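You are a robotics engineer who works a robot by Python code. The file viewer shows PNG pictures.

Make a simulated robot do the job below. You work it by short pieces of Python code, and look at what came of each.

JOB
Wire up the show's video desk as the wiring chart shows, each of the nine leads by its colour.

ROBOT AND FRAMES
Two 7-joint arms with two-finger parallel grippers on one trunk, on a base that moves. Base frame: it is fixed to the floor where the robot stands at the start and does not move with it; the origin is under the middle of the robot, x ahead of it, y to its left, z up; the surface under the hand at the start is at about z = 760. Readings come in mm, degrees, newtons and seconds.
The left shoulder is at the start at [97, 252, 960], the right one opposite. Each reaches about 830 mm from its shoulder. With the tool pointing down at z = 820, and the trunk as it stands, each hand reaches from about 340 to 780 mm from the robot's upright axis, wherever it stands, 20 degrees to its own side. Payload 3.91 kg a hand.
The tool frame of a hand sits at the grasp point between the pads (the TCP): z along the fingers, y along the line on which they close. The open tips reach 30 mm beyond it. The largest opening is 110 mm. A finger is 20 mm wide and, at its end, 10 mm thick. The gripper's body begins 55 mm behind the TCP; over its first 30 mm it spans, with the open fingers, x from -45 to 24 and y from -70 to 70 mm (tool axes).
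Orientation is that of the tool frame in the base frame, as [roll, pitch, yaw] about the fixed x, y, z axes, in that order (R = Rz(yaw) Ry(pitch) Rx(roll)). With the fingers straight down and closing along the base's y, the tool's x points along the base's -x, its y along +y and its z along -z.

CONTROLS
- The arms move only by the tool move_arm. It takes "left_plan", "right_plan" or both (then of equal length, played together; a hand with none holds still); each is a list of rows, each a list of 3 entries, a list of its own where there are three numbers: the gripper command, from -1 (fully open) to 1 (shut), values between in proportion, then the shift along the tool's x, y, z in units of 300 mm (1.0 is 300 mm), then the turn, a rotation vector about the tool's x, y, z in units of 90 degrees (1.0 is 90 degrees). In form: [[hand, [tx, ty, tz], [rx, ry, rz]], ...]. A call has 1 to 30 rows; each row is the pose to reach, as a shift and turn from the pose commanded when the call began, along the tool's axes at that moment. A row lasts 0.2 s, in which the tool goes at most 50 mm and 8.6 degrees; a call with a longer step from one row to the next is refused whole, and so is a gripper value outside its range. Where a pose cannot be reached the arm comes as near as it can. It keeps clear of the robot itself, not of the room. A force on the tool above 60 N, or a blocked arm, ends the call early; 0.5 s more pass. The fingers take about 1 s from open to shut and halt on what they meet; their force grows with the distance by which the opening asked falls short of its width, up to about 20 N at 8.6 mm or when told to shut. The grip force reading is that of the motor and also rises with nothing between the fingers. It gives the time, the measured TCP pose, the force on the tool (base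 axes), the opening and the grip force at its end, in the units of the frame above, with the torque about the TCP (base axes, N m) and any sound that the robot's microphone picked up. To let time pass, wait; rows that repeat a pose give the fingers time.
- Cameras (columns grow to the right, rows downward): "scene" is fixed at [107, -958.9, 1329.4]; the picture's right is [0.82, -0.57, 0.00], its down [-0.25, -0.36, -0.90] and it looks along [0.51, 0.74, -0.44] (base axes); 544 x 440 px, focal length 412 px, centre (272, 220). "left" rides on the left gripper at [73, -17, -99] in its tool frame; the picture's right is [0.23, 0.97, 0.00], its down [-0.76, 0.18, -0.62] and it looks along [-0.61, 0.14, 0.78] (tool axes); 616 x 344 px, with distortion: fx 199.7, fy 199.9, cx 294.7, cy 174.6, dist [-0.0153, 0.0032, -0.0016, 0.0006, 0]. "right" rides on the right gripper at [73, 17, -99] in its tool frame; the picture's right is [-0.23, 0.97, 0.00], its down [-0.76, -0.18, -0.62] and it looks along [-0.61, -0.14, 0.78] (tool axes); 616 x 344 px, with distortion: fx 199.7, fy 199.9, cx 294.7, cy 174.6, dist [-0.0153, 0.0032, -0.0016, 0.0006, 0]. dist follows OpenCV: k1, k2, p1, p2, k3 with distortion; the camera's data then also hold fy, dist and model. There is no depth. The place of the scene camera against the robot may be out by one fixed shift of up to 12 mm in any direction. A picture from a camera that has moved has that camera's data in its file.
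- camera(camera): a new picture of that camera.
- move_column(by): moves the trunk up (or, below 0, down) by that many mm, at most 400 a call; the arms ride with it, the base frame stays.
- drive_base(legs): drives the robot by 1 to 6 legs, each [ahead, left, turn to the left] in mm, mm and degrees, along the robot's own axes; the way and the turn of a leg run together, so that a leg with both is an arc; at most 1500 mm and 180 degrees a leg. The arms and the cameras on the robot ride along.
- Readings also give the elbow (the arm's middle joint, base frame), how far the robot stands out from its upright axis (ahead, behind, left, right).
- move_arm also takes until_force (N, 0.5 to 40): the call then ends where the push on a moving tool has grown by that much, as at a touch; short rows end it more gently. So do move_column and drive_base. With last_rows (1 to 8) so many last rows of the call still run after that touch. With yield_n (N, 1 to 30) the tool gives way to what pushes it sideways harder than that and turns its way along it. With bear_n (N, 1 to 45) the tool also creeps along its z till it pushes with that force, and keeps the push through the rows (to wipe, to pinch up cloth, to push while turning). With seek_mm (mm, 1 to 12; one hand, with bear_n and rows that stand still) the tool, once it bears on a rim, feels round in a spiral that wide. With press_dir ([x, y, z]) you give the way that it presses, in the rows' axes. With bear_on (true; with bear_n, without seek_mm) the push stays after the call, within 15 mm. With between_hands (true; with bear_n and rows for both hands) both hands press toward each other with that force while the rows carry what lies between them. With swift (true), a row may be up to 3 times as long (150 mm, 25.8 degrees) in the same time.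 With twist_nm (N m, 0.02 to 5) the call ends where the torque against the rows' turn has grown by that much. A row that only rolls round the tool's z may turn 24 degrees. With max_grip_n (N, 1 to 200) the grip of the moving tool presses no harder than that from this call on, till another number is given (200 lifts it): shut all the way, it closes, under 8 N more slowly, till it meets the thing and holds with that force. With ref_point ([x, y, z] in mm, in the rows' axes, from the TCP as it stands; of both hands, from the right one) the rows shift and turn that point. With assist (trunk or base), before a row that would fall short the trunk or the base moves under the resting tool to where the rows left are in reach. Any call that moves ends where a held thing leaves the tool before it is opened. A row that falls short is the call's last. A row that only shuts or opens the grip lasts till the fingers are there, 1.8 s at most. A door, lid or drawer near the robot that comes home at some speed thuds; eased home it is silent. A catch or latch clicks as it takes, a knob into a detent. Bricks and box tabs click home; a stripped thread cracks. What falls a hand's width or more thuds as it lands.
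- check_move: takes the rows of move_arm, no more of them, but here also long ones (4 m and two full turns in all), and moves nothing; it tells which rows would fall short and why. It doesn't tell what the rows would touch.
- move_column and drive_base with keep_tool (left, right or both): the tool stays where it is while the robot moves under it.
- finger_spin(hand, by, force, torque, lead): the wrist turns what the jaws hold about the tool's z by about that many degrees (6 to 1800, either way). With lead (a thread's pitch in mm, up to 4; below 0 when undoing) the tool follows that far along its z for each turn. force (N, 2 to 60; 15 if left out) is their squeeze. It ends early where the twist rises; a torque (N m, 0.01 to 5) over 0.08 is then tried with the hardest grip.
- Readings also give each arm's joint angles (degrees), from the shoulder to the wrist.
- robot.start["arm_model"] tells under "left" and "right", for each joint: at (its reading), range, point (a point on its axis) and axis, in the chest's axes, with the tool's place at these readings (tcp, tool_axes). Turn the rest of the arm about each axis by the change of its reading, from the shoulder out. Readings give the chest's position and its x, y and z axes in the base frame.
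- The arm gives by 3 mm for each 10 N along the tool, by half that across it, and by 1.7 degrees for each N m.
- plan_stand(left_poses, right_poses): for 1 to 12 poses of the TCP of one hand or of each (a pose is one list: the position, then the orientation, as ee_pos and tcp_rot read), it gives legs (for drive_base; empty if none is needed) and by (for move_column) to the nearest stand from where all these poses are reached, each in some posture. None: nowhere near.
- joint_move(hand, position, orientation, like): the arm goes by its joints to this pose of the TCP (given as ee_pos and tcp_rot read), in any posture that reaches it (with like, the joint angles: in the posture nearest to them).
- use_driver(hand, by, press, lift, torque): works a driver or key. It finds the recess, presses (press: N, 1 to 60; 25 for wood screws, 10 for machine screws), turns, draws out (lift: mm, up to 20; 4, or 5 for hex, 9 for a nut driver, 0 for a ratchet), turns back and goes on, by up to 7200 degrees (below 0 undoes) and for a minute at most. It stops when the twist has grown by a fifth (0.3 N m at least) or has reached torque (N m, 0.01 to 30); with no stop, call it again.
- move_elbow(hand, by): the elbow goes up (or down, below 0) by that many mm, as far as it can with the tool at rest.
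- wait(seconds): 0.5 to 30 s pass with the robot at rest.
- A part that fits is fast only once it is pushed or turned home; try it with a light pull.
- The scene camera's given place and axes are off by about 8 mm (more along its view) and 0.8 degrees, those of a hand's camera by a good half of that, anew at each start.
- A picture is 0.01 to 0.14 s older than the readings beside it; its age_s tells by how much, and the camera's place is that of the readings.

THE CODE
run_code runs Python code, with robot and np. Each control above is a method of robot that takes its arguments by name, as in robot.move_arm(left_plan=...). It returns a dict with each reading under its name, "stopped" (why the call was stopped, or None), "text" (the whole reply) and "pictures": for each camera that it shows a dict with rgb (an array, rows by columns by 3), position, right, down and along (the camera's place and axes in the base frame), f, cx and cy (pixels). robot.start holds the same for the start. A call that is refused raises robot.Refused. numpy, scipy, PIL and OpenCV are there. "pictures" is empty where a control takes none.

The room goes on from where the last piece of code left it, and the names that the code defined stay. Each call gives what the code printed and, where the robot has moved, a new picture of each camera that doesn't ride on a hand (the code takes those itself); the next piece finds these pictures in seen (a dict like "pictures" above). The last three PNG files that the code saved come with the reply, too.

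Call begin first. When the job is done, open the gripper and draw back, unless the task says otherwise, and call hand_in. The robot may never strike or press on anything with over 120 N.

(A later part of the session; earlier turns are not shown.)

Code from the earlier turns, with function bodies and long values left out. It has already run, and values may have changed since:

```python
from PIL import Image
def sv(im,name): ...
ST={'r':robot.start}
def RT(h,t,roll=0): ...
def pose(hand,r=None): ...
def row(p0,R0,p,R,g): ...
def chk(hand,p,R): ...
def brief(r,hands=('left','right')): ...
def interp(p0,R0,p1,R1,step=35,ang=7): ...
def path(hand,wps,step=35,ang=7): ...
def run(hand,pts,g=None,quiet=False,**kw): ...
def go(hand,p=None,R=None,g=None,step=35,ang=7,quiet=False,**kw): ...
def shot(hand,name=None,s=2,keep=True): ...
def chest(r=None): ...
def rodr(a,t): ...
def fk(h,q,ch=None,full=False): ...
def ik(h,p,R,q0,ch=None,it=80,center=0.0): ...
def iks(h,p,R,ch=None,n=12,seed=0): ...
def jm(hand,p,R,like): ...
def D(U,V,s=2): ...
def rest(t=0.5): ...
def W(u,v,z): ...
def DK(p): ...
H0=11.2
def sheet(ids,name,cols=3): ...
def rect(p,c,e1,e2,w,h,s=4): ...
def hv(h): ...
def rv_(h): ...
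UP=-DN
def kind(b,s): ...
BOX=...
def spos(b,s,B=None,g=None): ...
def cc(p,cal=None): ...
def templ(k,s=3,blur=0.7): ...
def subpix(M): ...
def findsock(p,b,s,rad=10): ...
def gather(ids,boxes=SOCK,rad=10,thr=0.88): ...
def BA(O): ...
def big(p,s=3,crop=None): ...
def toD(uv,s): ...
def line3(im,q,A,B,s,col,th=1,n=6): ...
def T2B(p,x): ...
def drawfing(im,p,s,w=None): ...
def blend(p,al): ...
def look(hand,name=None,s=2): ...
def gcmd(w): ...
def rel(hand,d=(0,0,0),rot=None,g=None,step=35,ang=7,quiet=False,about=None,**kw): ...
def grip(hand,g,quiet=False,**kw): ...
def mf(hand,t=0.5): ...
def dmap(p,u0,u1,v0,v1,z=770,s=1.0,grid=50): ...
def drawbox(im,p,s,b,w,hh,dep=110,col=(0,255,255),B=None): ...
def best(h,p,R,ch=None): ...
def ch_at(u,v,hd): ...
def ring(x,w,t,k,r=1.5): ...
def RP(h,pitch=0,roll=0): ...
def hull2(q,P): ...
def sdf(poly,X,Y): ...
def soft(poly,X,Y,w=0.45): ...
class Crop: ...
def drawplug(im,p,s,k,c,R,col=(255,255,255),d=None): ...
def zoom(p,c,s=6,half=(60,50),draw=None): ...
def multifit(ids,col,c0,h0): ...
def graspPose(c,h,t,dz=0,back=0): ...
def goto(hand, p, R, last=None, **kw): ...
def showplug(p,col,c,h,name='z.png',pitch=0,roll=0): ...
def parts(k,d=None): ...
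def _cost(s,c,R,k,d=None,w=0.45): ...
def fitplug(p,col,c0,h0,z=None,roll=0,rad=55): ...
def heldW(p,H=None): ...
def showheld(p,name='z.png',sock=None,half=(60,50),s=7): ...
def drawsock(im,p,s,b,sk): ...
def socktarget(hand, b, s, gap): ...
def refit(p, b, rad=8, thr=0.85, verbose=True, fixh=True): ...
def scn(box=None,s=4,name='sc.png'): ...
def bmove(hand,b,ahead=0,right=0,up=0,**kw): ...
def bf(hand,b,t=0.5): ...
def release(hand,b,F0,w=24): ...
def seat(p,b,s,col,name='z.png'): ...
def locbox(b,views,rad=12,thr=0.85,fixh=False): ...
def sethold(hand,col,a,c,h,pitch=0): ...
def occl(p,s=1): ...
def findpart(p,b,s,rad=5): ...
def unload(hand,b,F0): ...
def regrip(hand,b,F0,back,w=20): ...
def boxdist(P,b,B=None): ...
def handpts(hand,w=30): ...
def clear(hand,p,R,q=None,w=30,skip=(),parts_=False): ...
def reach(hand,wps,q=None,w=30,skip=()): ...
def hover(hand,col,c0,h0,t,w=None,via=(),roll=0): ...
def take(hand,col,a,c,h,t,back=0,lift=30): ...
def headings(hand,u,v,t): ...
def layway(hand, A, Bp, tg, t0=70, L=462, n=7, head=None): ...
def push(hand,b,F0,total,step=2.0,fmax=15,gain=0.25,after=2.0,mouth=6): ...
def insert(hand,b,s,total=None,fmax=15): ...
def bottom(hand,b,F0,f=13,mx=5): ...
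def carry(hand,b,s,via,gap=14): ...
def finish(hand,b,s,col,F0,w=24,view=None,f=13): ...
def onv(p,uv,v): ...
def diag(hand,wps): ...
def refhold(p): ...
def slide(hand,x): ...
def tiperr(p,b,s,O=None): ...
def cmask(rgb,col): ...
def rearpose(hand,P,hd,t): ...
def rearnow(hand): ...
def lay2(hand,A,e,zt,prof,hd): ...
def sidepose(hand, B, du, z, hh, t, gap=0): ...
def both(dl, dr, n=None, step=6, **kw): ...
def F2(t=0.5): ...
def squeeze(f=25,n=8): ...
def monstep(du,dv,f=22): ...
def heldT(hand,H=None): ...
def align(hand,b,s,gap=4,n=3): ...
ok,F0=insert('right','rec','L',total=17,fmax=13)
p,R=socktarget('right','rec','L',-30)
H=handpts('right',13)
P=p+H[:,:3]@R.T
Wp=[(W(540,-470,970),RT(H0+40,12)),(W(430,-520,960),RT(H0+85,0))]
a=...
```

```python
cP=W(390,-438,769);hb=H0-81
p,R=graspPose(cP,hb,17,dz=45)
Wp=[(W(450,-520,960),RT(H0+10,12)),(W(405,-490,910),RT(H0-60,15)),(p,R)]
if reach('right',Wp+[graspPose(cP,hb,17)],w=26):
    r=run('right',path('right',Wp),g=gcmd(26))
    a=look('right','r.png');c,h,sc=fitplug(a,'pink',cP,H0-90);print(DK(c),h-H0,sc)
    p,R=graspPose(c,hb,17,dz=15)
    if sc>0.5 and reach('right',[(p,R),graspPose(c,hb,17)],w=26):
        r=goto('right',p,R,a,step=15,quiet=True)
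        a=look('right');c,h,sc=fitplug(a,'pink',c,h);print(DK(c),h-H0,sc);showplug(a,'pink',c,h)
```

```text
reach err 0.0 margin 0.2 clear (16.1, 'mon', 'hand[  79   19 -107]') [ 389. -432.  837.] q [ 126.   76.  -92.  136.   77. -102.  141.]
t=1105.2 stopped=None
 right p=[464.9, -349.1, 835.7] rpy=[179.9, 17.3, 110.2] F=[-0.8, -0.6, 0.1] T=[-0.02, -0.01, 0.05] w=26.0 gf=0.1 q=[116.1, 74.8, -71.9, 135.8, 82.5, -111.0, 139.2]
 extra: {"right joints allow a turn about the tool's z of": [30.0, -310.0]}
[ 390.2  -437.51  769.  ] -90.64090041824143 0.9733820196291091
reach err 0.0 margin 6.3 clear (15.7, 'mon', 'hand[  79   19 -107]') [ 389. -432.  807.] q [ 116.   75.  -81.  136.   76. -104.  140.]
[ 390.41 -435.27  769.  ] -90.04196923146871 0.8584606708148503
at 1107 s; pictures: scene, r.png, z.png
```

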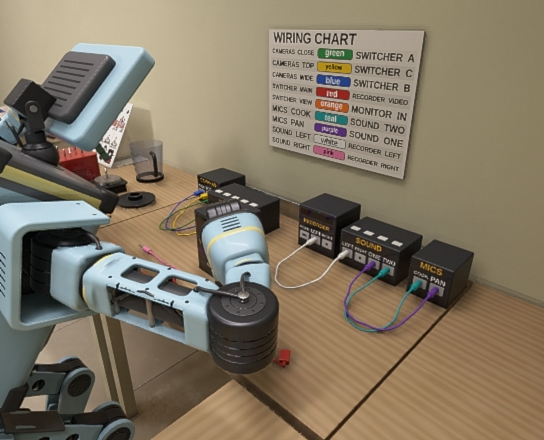

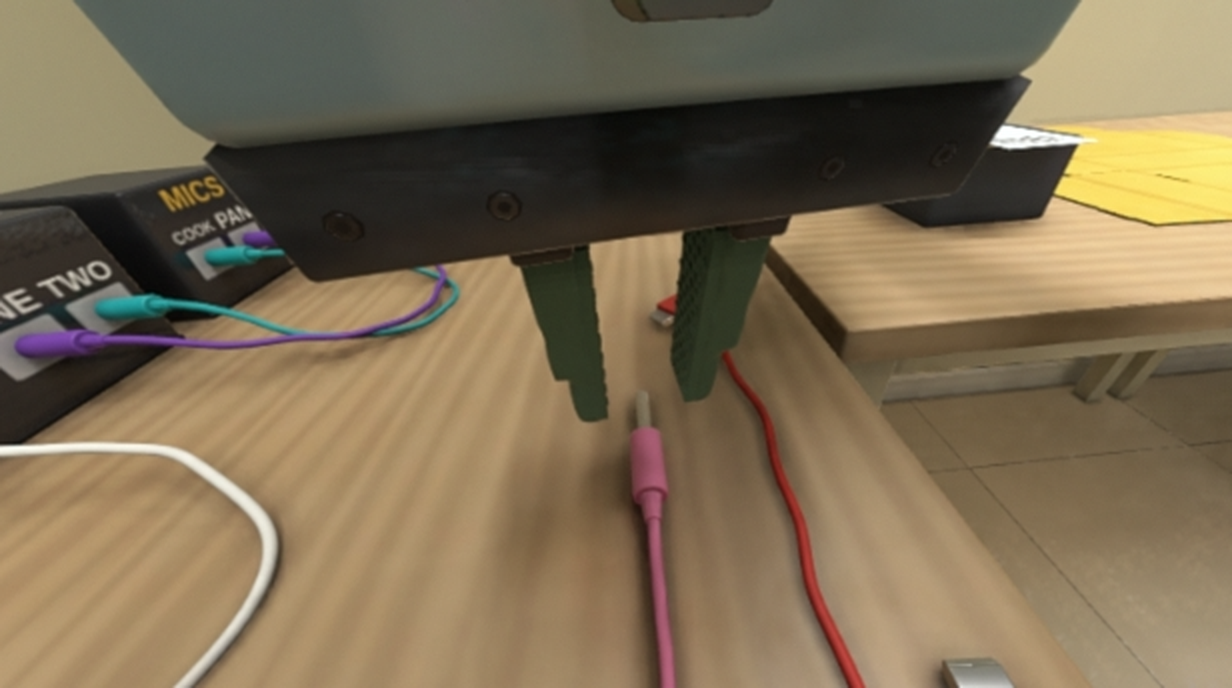

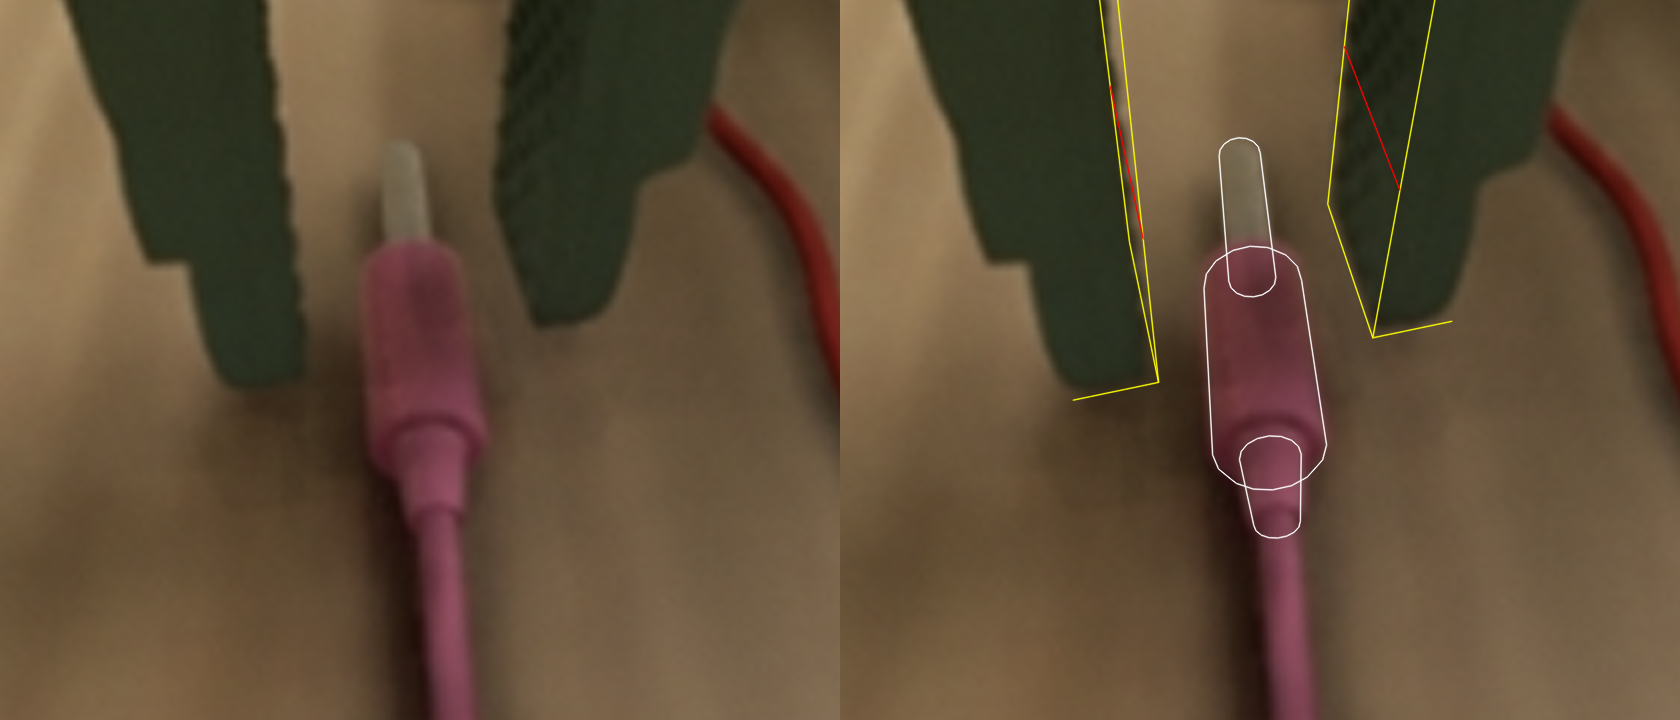

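```python
a=take('right','pink',a,c+hv(h)*0.5,hb,17,lift=20);x=refhold(a);slide('right',x);sv(showheld(a,None),'z0.png')
Wd=[(W(425,-540,850),RT(H0-80,17)),(W(470,-690,880),RT(H0-72,25)),(W(505,-800,930),RT(H0-65,35)),(W(515,-850,960),RT(H0-65,38))]
Wb=[(W(550,-730,1060),RT(H0-45,40)),(W(610,-580,1040),RT(H0-15,32)),(W(630,-500,900),RT(H0,20))]
if 11<ST['r']['right_width']<14 and reach('right',Wd+Wb,w=13):
    r=run('right',path('right',Wd,step=14,ang=3),quiet=True)
    a=carry('right','snd','R',Wb)
```

```text
touch True dz -0.2
in tool [ 0.13  0.47 24.1 ] dh -8.7 ahead 6.7
width 12.9
width 12.8
slide in hand -1.0
reach err 0.0 margin 7.9 clear (19.6, 'mon', 'hand[  79   19 -107]') [ 394. -446.  816.] q [126.  60. -73.  84.  80. -88.  22.]
reach err 0.0 margin 16.3 clear (9.2, 'snd', 'hand[-10  18  27]') [ 696. -492.  823.] q [121.  48. -76.  64.  78. -80.  15.]
(array([15.19, -1.66, -1.67]), array([-0.05,  0.18,  0.29]), 'part 0.99 0.18') width 12.8
at 1129 s; pictures: scene, z0.png, r.png, z.png
```

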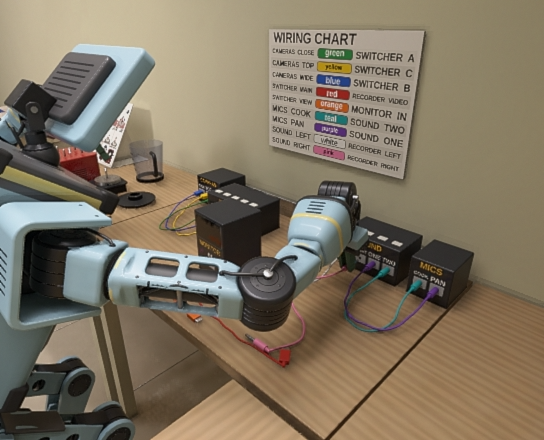

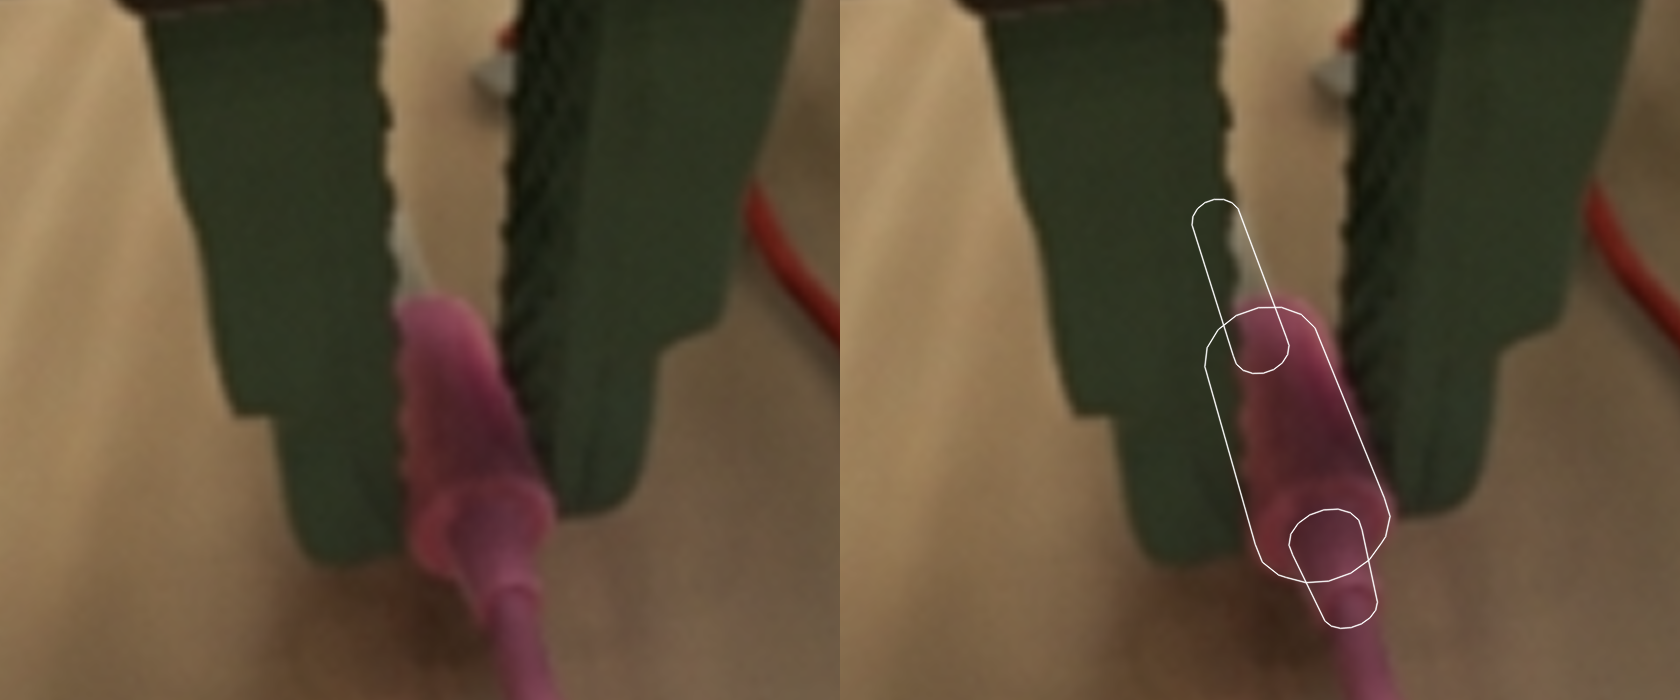

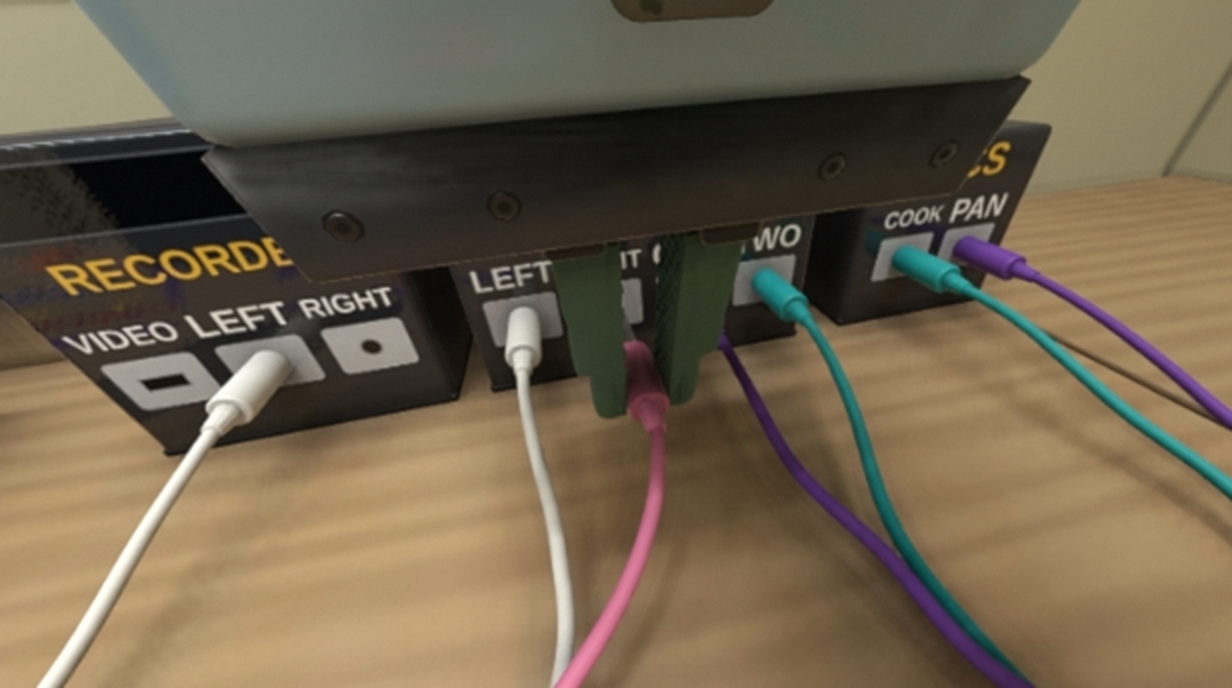

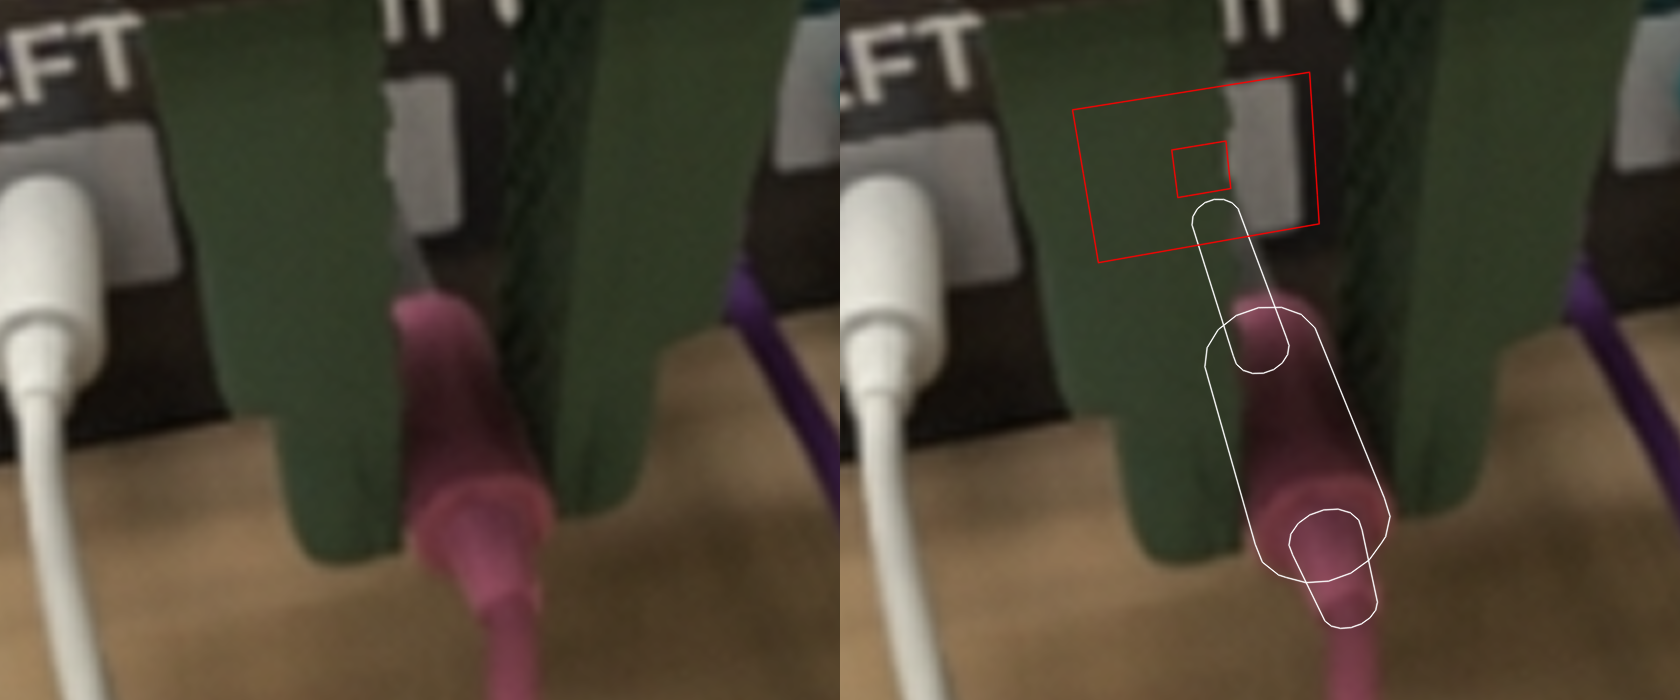

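```python
slide('right',2.0)
ok,F0=insert('right','snd','R',fmax=15)
if ok:
    a=finish('right','snd','R','pink',F0,w=24,view=(spos('snd','R')-hv(H0)*80+UP*105+rv_(H0)*10,RT(H0+10,15)))
    Wp=[(W(540,-520,970),RT(H0+40,12)),(W(410,-560,930),RT(H0+90,3))]
    if reach('right',Wp,w=100):
        r=run('right',path('right',Wp),g=-1,quiet=True)
        b=look('right');sv(dmap(b,270,620,-680,-250,z=768,s=2.6),'m1.png')
```

```text
err [13.24 -1.76 -1.65] ang [-0.07  0.09  0.32] plates part 0.99 0.18
err [3.56 2.11 1.52] ang [-0.04  0.1   0.26] plates part 0.94 0.17
err [ 3.73 -0.59  0.05] ang [-0.04  0.12  0.34] plates part 0.95 0.18
at mouth (array([-1.  , -0.59,  0.26]), array([-0.08, -0.02,  0.27]), 'part 0.95 0.17')
2/1.6:(-0.3 -1.4 0.1)  4/3.5:(0.4 -1.7 -0.4)  6/6.2:(-0.3 -2.6 0.6)  8/8.5:(-1.1 -1.5 1.1)  10/10.9:(-2.1 -0.9 0.1)  12/11.8:(-2.7 -1.4 0.3)  14/12.7:(-2.4 -0.6 -0.1)  16/14.6:(-2.5 0.3 0.2)  18/16.6:(-4.3 -0.1 0.2)  20/17.7:(-6.9 -0.4 0.8)  22/18.3:(-9.4 0.3 0.6)  23/18.7:(-10.5 0.3 0.6)  24/21.1:(-8.4 0.8 0.2)  26/23.4:(-8.9 -0.8 0.3)  28/25.2:(-8.7 -0.1 -0.4)  30/27.7:(-8.5 -0.3 0.1)  32/29.4:(-8.9 0.5 -1.0)['snap']  34/29.5:(-15.2 -0.3 0.8)
width 12.8 snap 32.0
tip (array([-30.85,   2.14,  -0.94]), array([ 0.29, -0.91,  0.19]), 0)
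bottom ['-15.6']
before opening [-1.44  1.65 -0.1 ]
reach err 0.0 margin 17.8 clear (43.7, 'snd', 'hand[-10 -60  27]') [ 659. -496.  896.] q [120.  53. -60.  73.  77. -97.   6.]
reach err 0.0 margin 4.4 clear (69.7, 'snd', 'hand[-10 -60  27]') [ 628. -504.  912.] q [ 133.   87.  -73.  107.  100. -111.  -67.]
at 1164 s; pictures: scene, r.png, z.png, m1.png
```

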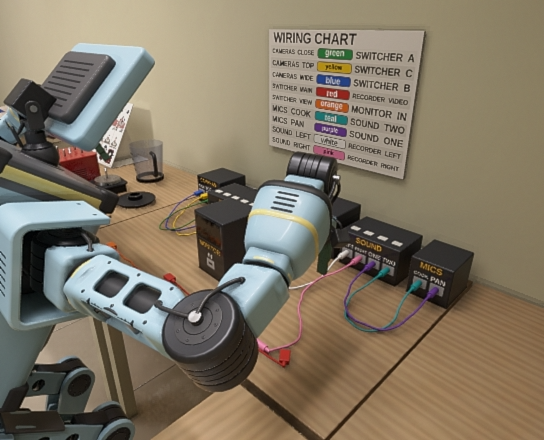

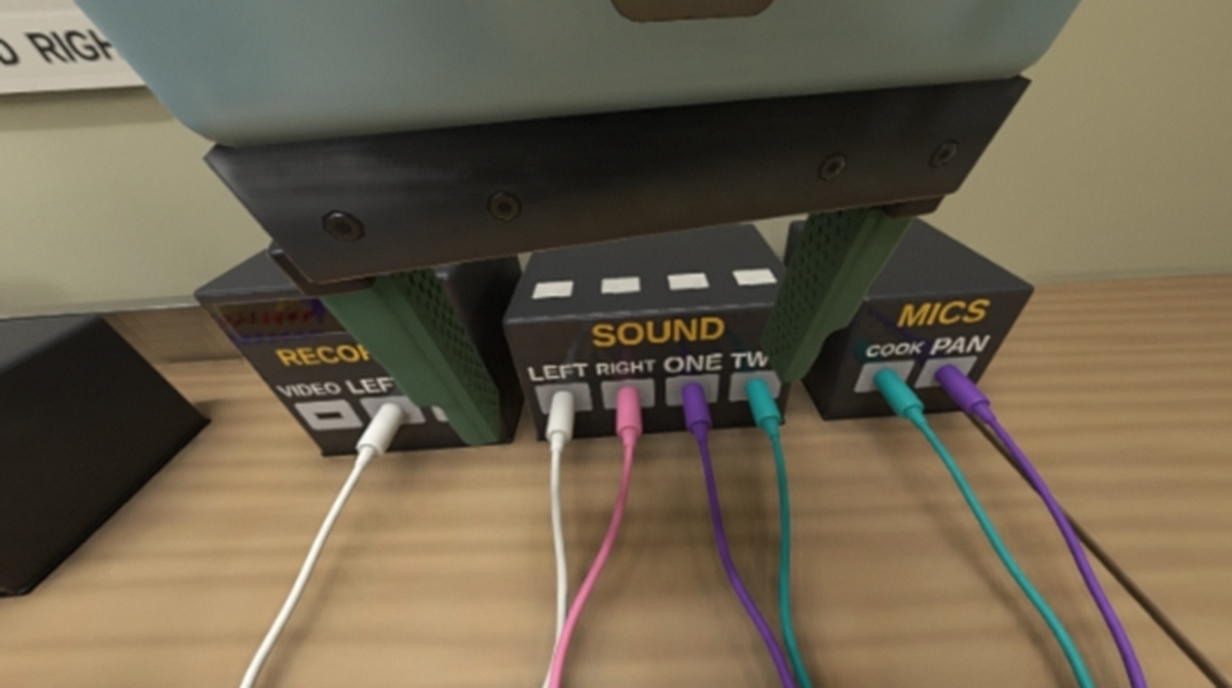

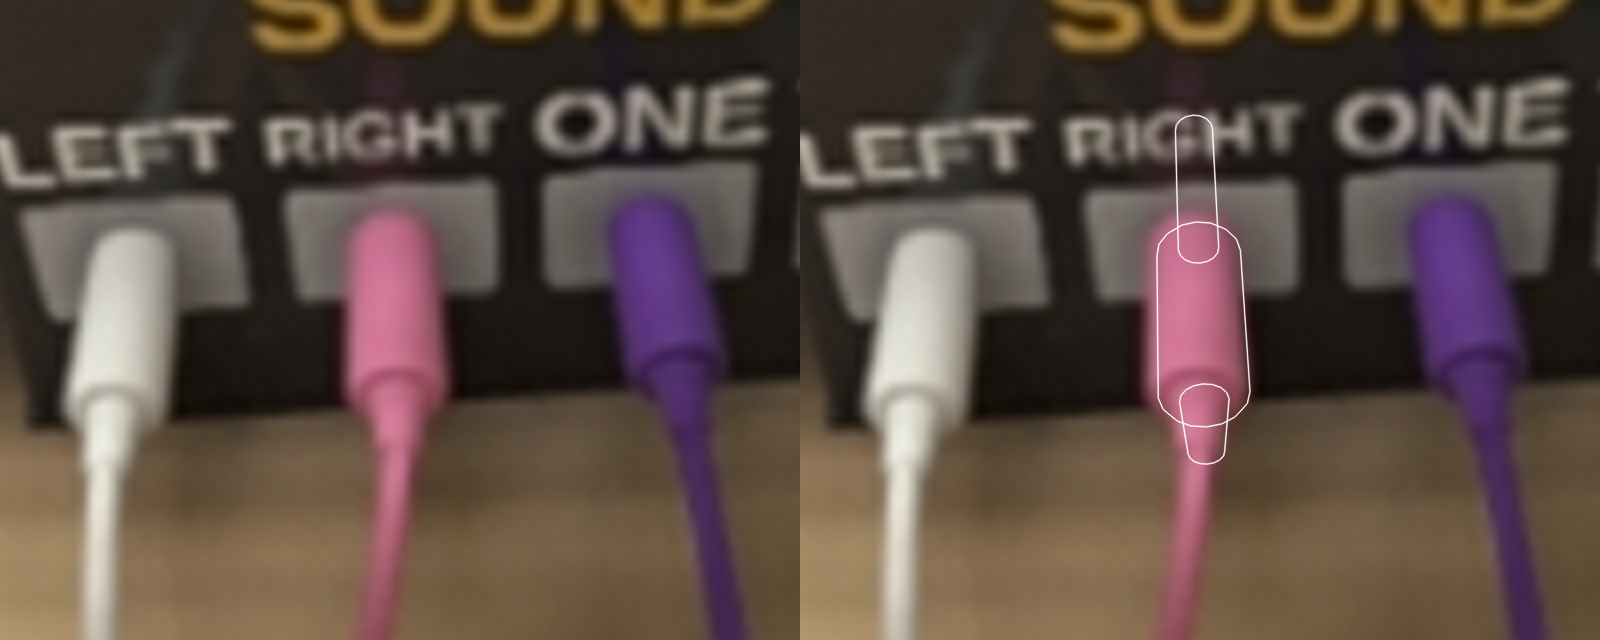

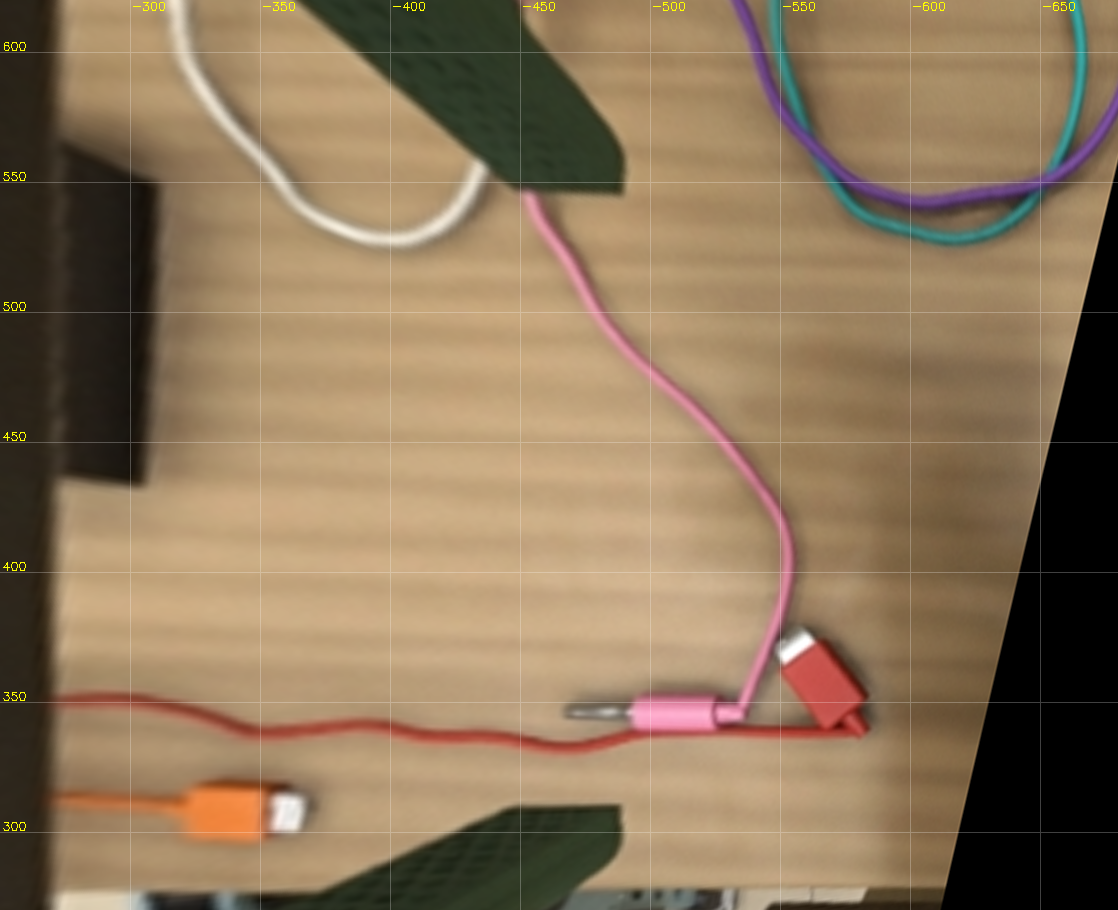

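```python
a,c,h=hover('right','pink',W(346,-510,0),H0+89,20,w=22)
if a is not None and ST['r']['right_ee_pos'][2]<815:
    sv(np.array(Image.open('z.png')),'z0.png')
    p,R=graspPose(c,h,20,dz=5.5,back=-5)
    goto('right',p,R,a,quiet=True,step=4)
    r=rel('right',hv(H0)*24,step=3,quiet=True)
    a=look('right','r.png');c,h,sc=fitplug(a,'pink',c+hv(H0)*19,h);print(DK(c),h-H0,sc,DK(a['tp']));showplug(a,'pink',c,h)
```

```text
reach err 0.0 margin 6.9 clear (194.3, 'mon', 'hand[-45 -54 -57]') [ 346. -517.  842.] q [ 97. 105. -69. 121. 112. -74. -76.]
fit [ 345.17 -512.71  769.  ] h 99.5 sc 1.00
reach err 0.0 margin 23.3 clear (194.6, 'mon', 'hand[-45 -54 -57]') [ 347. -517.  825.] q [ 98. 105. -70. 121. 112. -74. -76.]
fit [ 344.99 -513.56  769.  ] h 99.9 sc 0.94
[ 340.52 -530.73  769.  ] 190.45948029539494 0.8594890430151904 [ 369.22 -515.17  798.05]
at 1171 s; pictures: scene, z0.png, r.png, z.png
```

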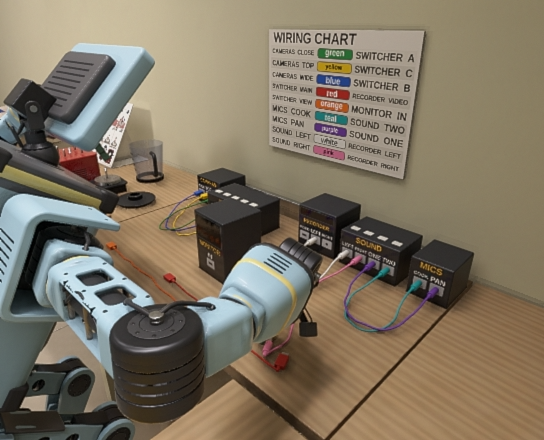

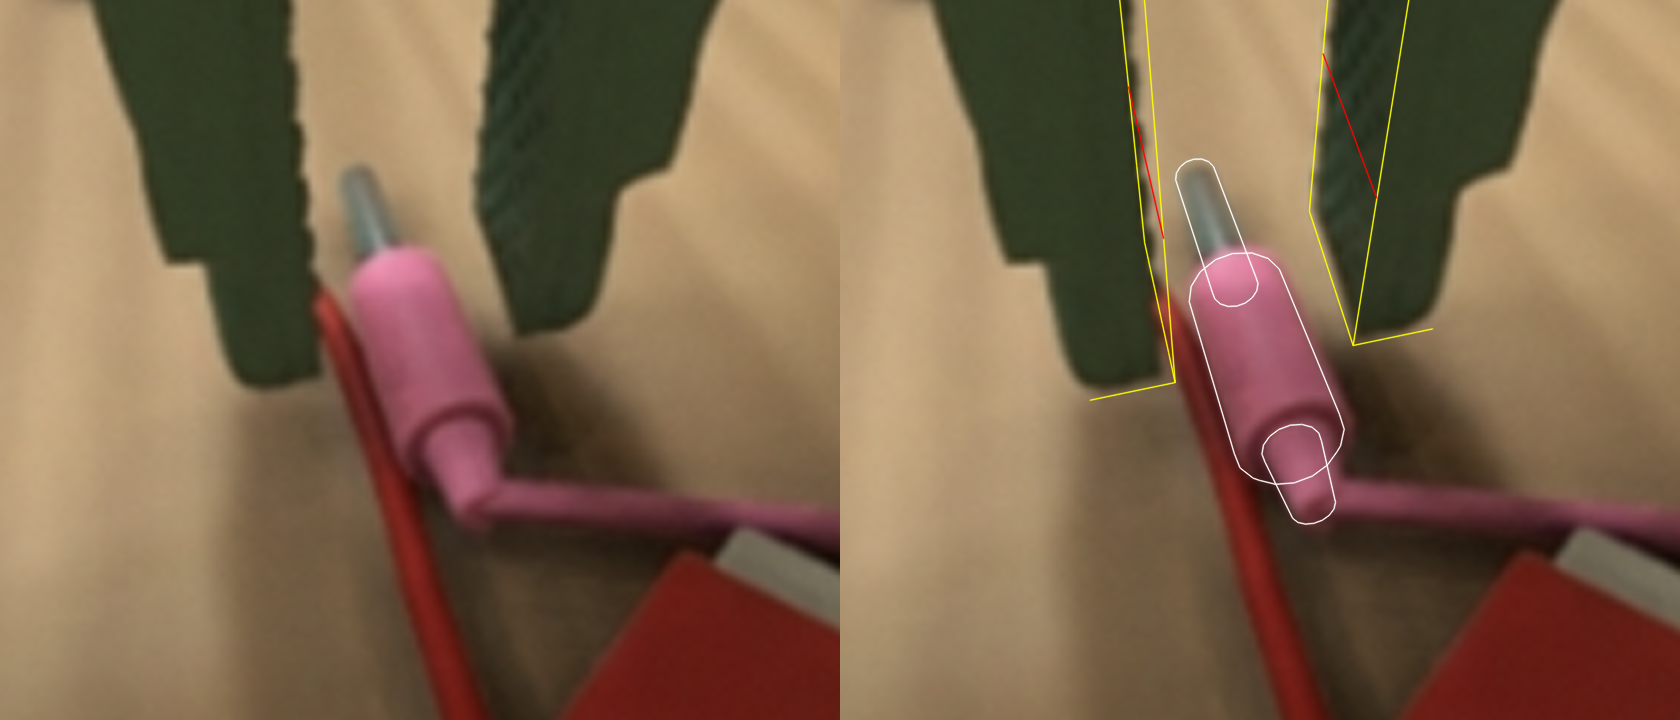

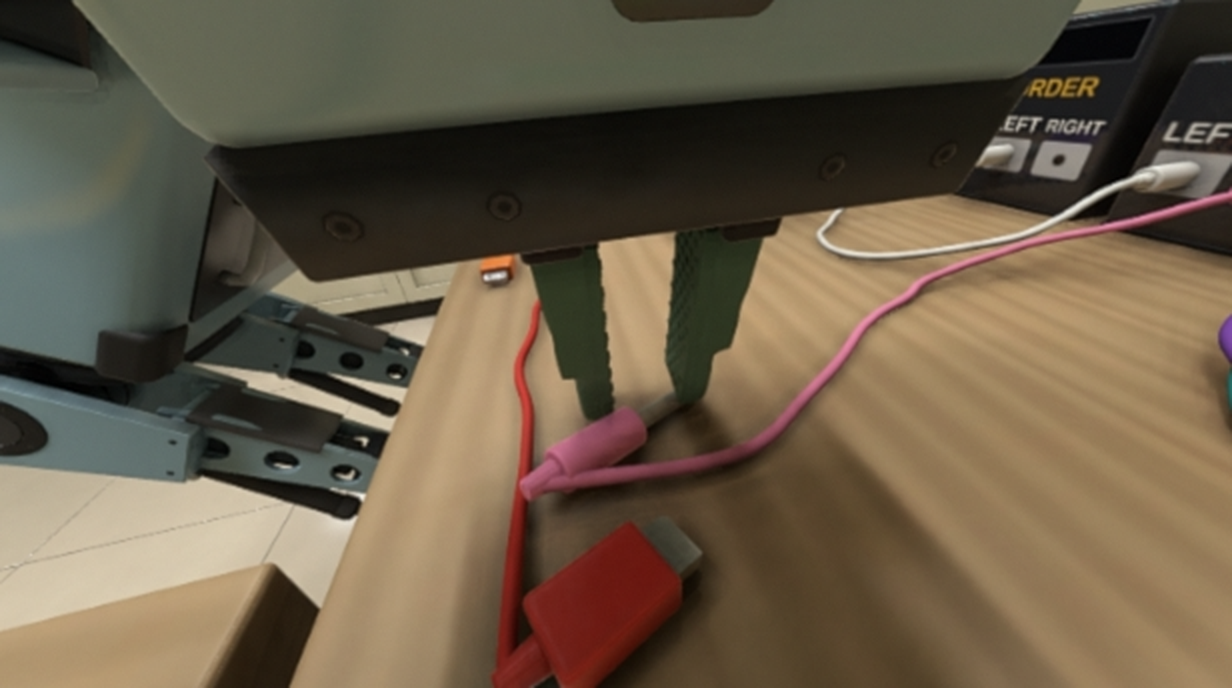

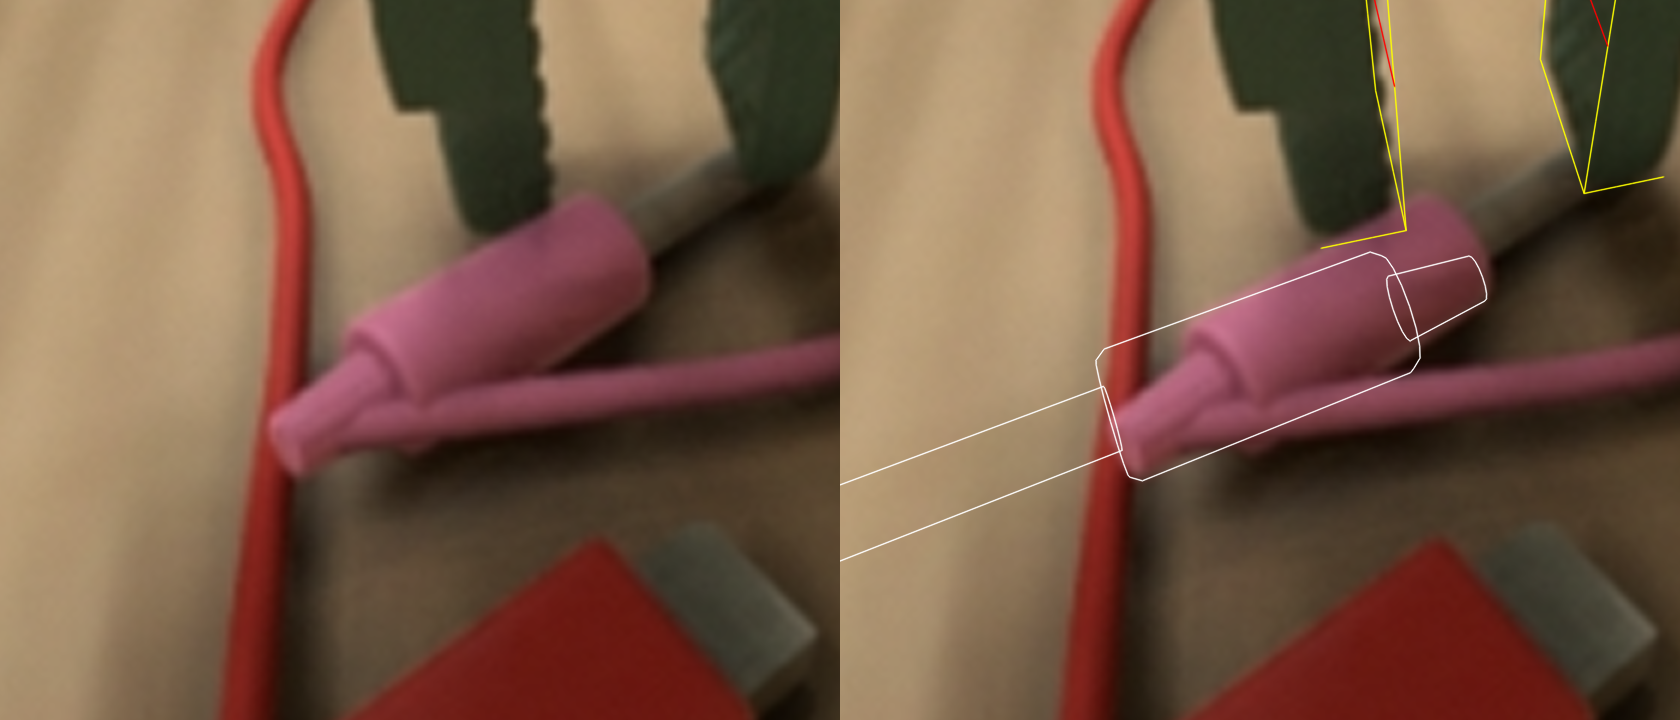

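```python
r=rel('right',UP*35,step=8,quiet=True)
a=look('right');c,h,sc=fitplug(a,'pink',W(350,-526,0),H0+25);print(DK(c),h-H0,sc)
p,R=graspPose(c,h,8,dz=25)
if reach('right',[(p,R)],w=20): go('right',p,R,g=gcmd(20),quiet=True)
a=look('right','r.png');c,h,sc=fitplug(a,'pink',c,h);print(DK(c),h-H0,sc);showplug(a,'pink',c,h)
sv(dmap(a,290,440,-620,-440,z=766,s=6,grid=10),'m1.png')
```

```text
[ 346.82 -532.56  769.  ] 30.30304152368473 1.056871787243797
reach err 0.0 margin 14.6 clear (185.2, 'mon', 'hand[-45  54 -57]') [ 345. -533.  817.] q [ 96. 108. -62. 129.  97. -75.  -7.]
[ 345.88 -529.82  769.  ] 29.768922247343777 1.0030841413657536
at 1175 s; pictures: scene, r.png, z.png, m1.png
```

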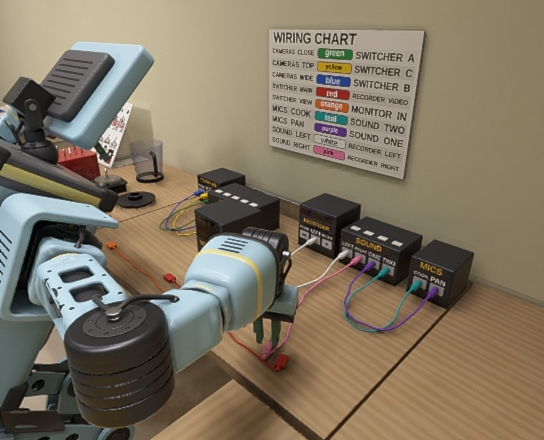

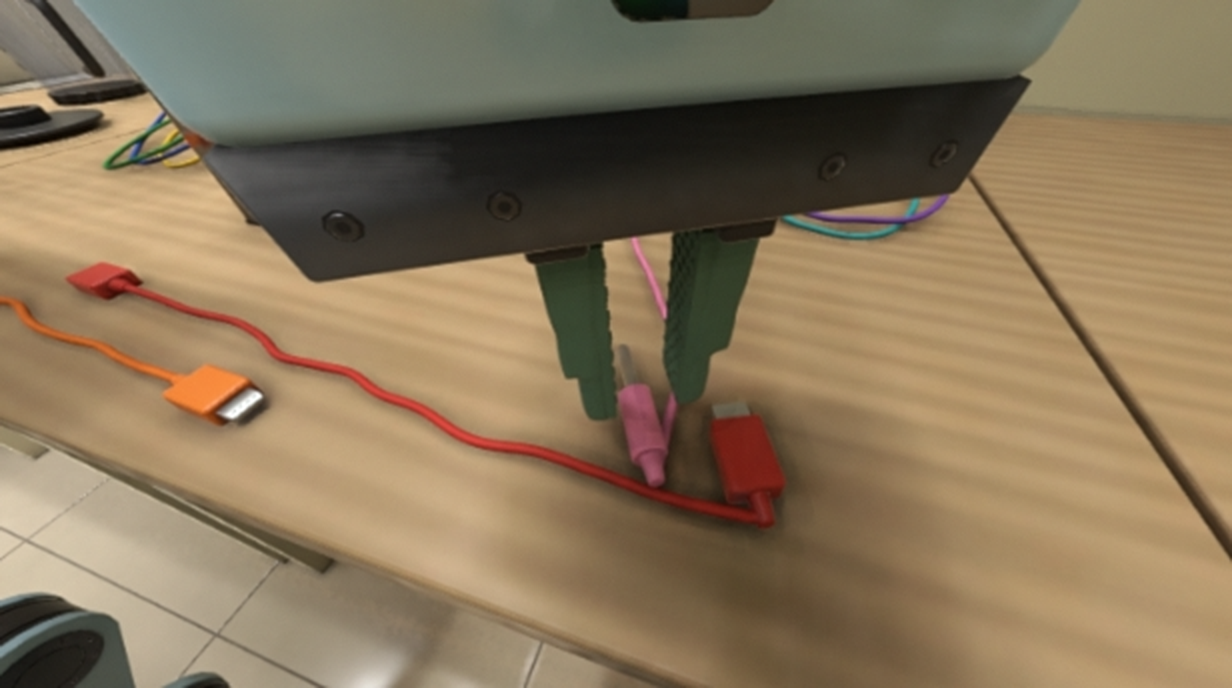

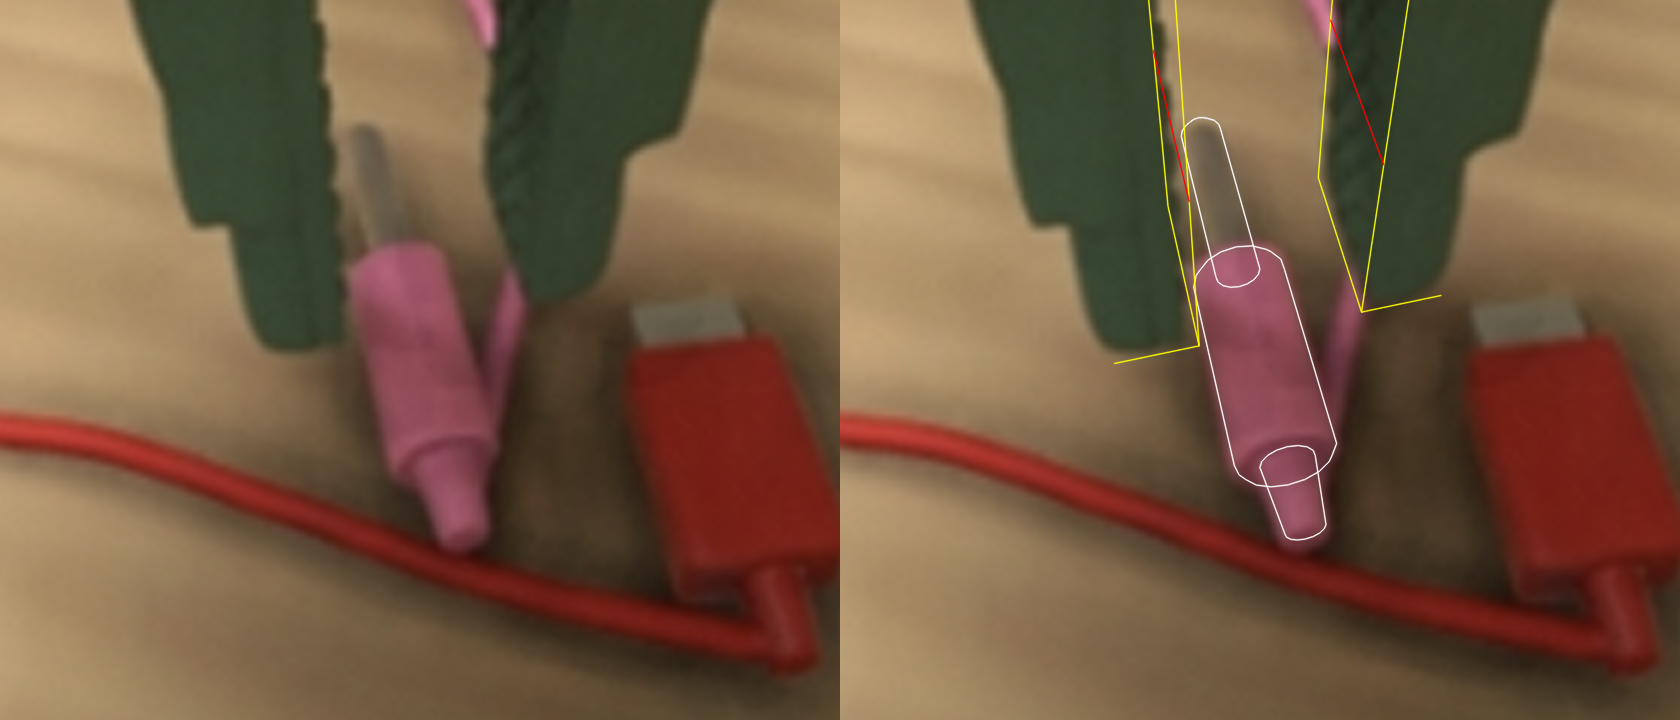

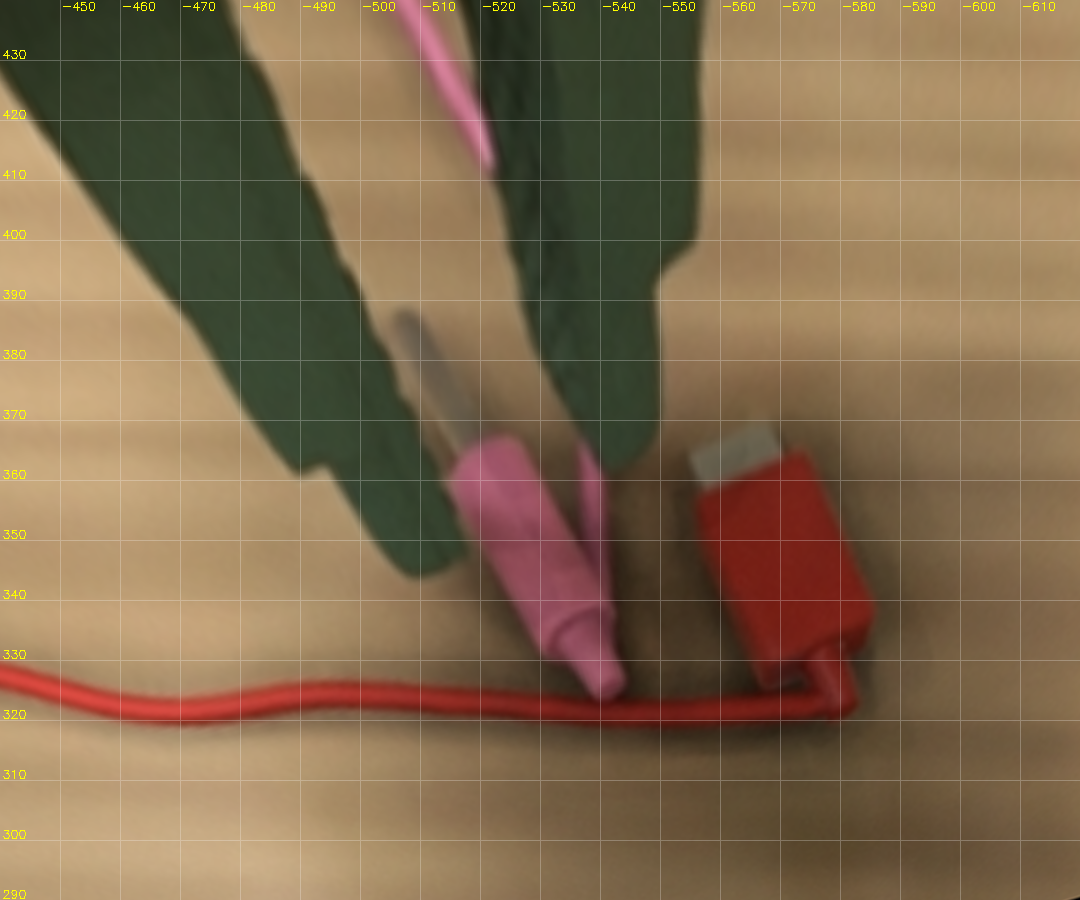

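```python
cp=c+hv(h)*32
grip('right',gcmd(14),quiet=True)
p,R=graspPose(cp,h,8,dz=16);goto('right',p,R,a,quiet=True,step=8)
a=look('right');c,h,sc=fitplug(a,'pink',c,h);print(DK(c),h-H0,sc);showplug(a,'pink',c,h,'z0.png')
cp=c+hv(h)*32
p,R=graspPose(cp,h,8,dz=4);goto('right',p,R,a,quiet=True,step=4,until_force=3)
r=rel('right',[0,0,-9],step=1.5,until_force=2.5,quiet=True);print('dz',pose('right')[0][2]-(p[2]-4))
r=grip('right',1.0,quiet=True);print(r['right_width'])
r=rel('right',UP*20,step=6,quiet=True)
a=look('right','r.png');print(ST['r']['right_width'])
```

```text
[ 345.24 -530.23  769.  ] 30.216899846991044 1.0518175547979618
t=1180.2 stopped=stopped in row 5 (right hand): the force on the tool changed by as much as was asked; the commanded pose now lies on the row's line, as far along as the tool got
 right p=[464.7, -432.0, 790.7] rpy=[180.0, 8.1, -138.6] F=[-0.3, -0.6, -0.1] T=[0.01, -0.01, 0.01] w=13.8 gf=0.0 q=[96.3, 100.6, -65.5, 127.8, 91.5, -74.7, -2.0]
 extra: {"right joints allow a turn about the tool's z of": [170.0, -170.0], 'stopped in row 5 (right hand)': "the force on the tool changed by as much as was asked; the commanded pose now lies on the row's line, as far along as the tool got"}
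dz -0.9192369343645623
5.2
5.2
at 1182 s; pictures: scene, z0.png, r.png
```

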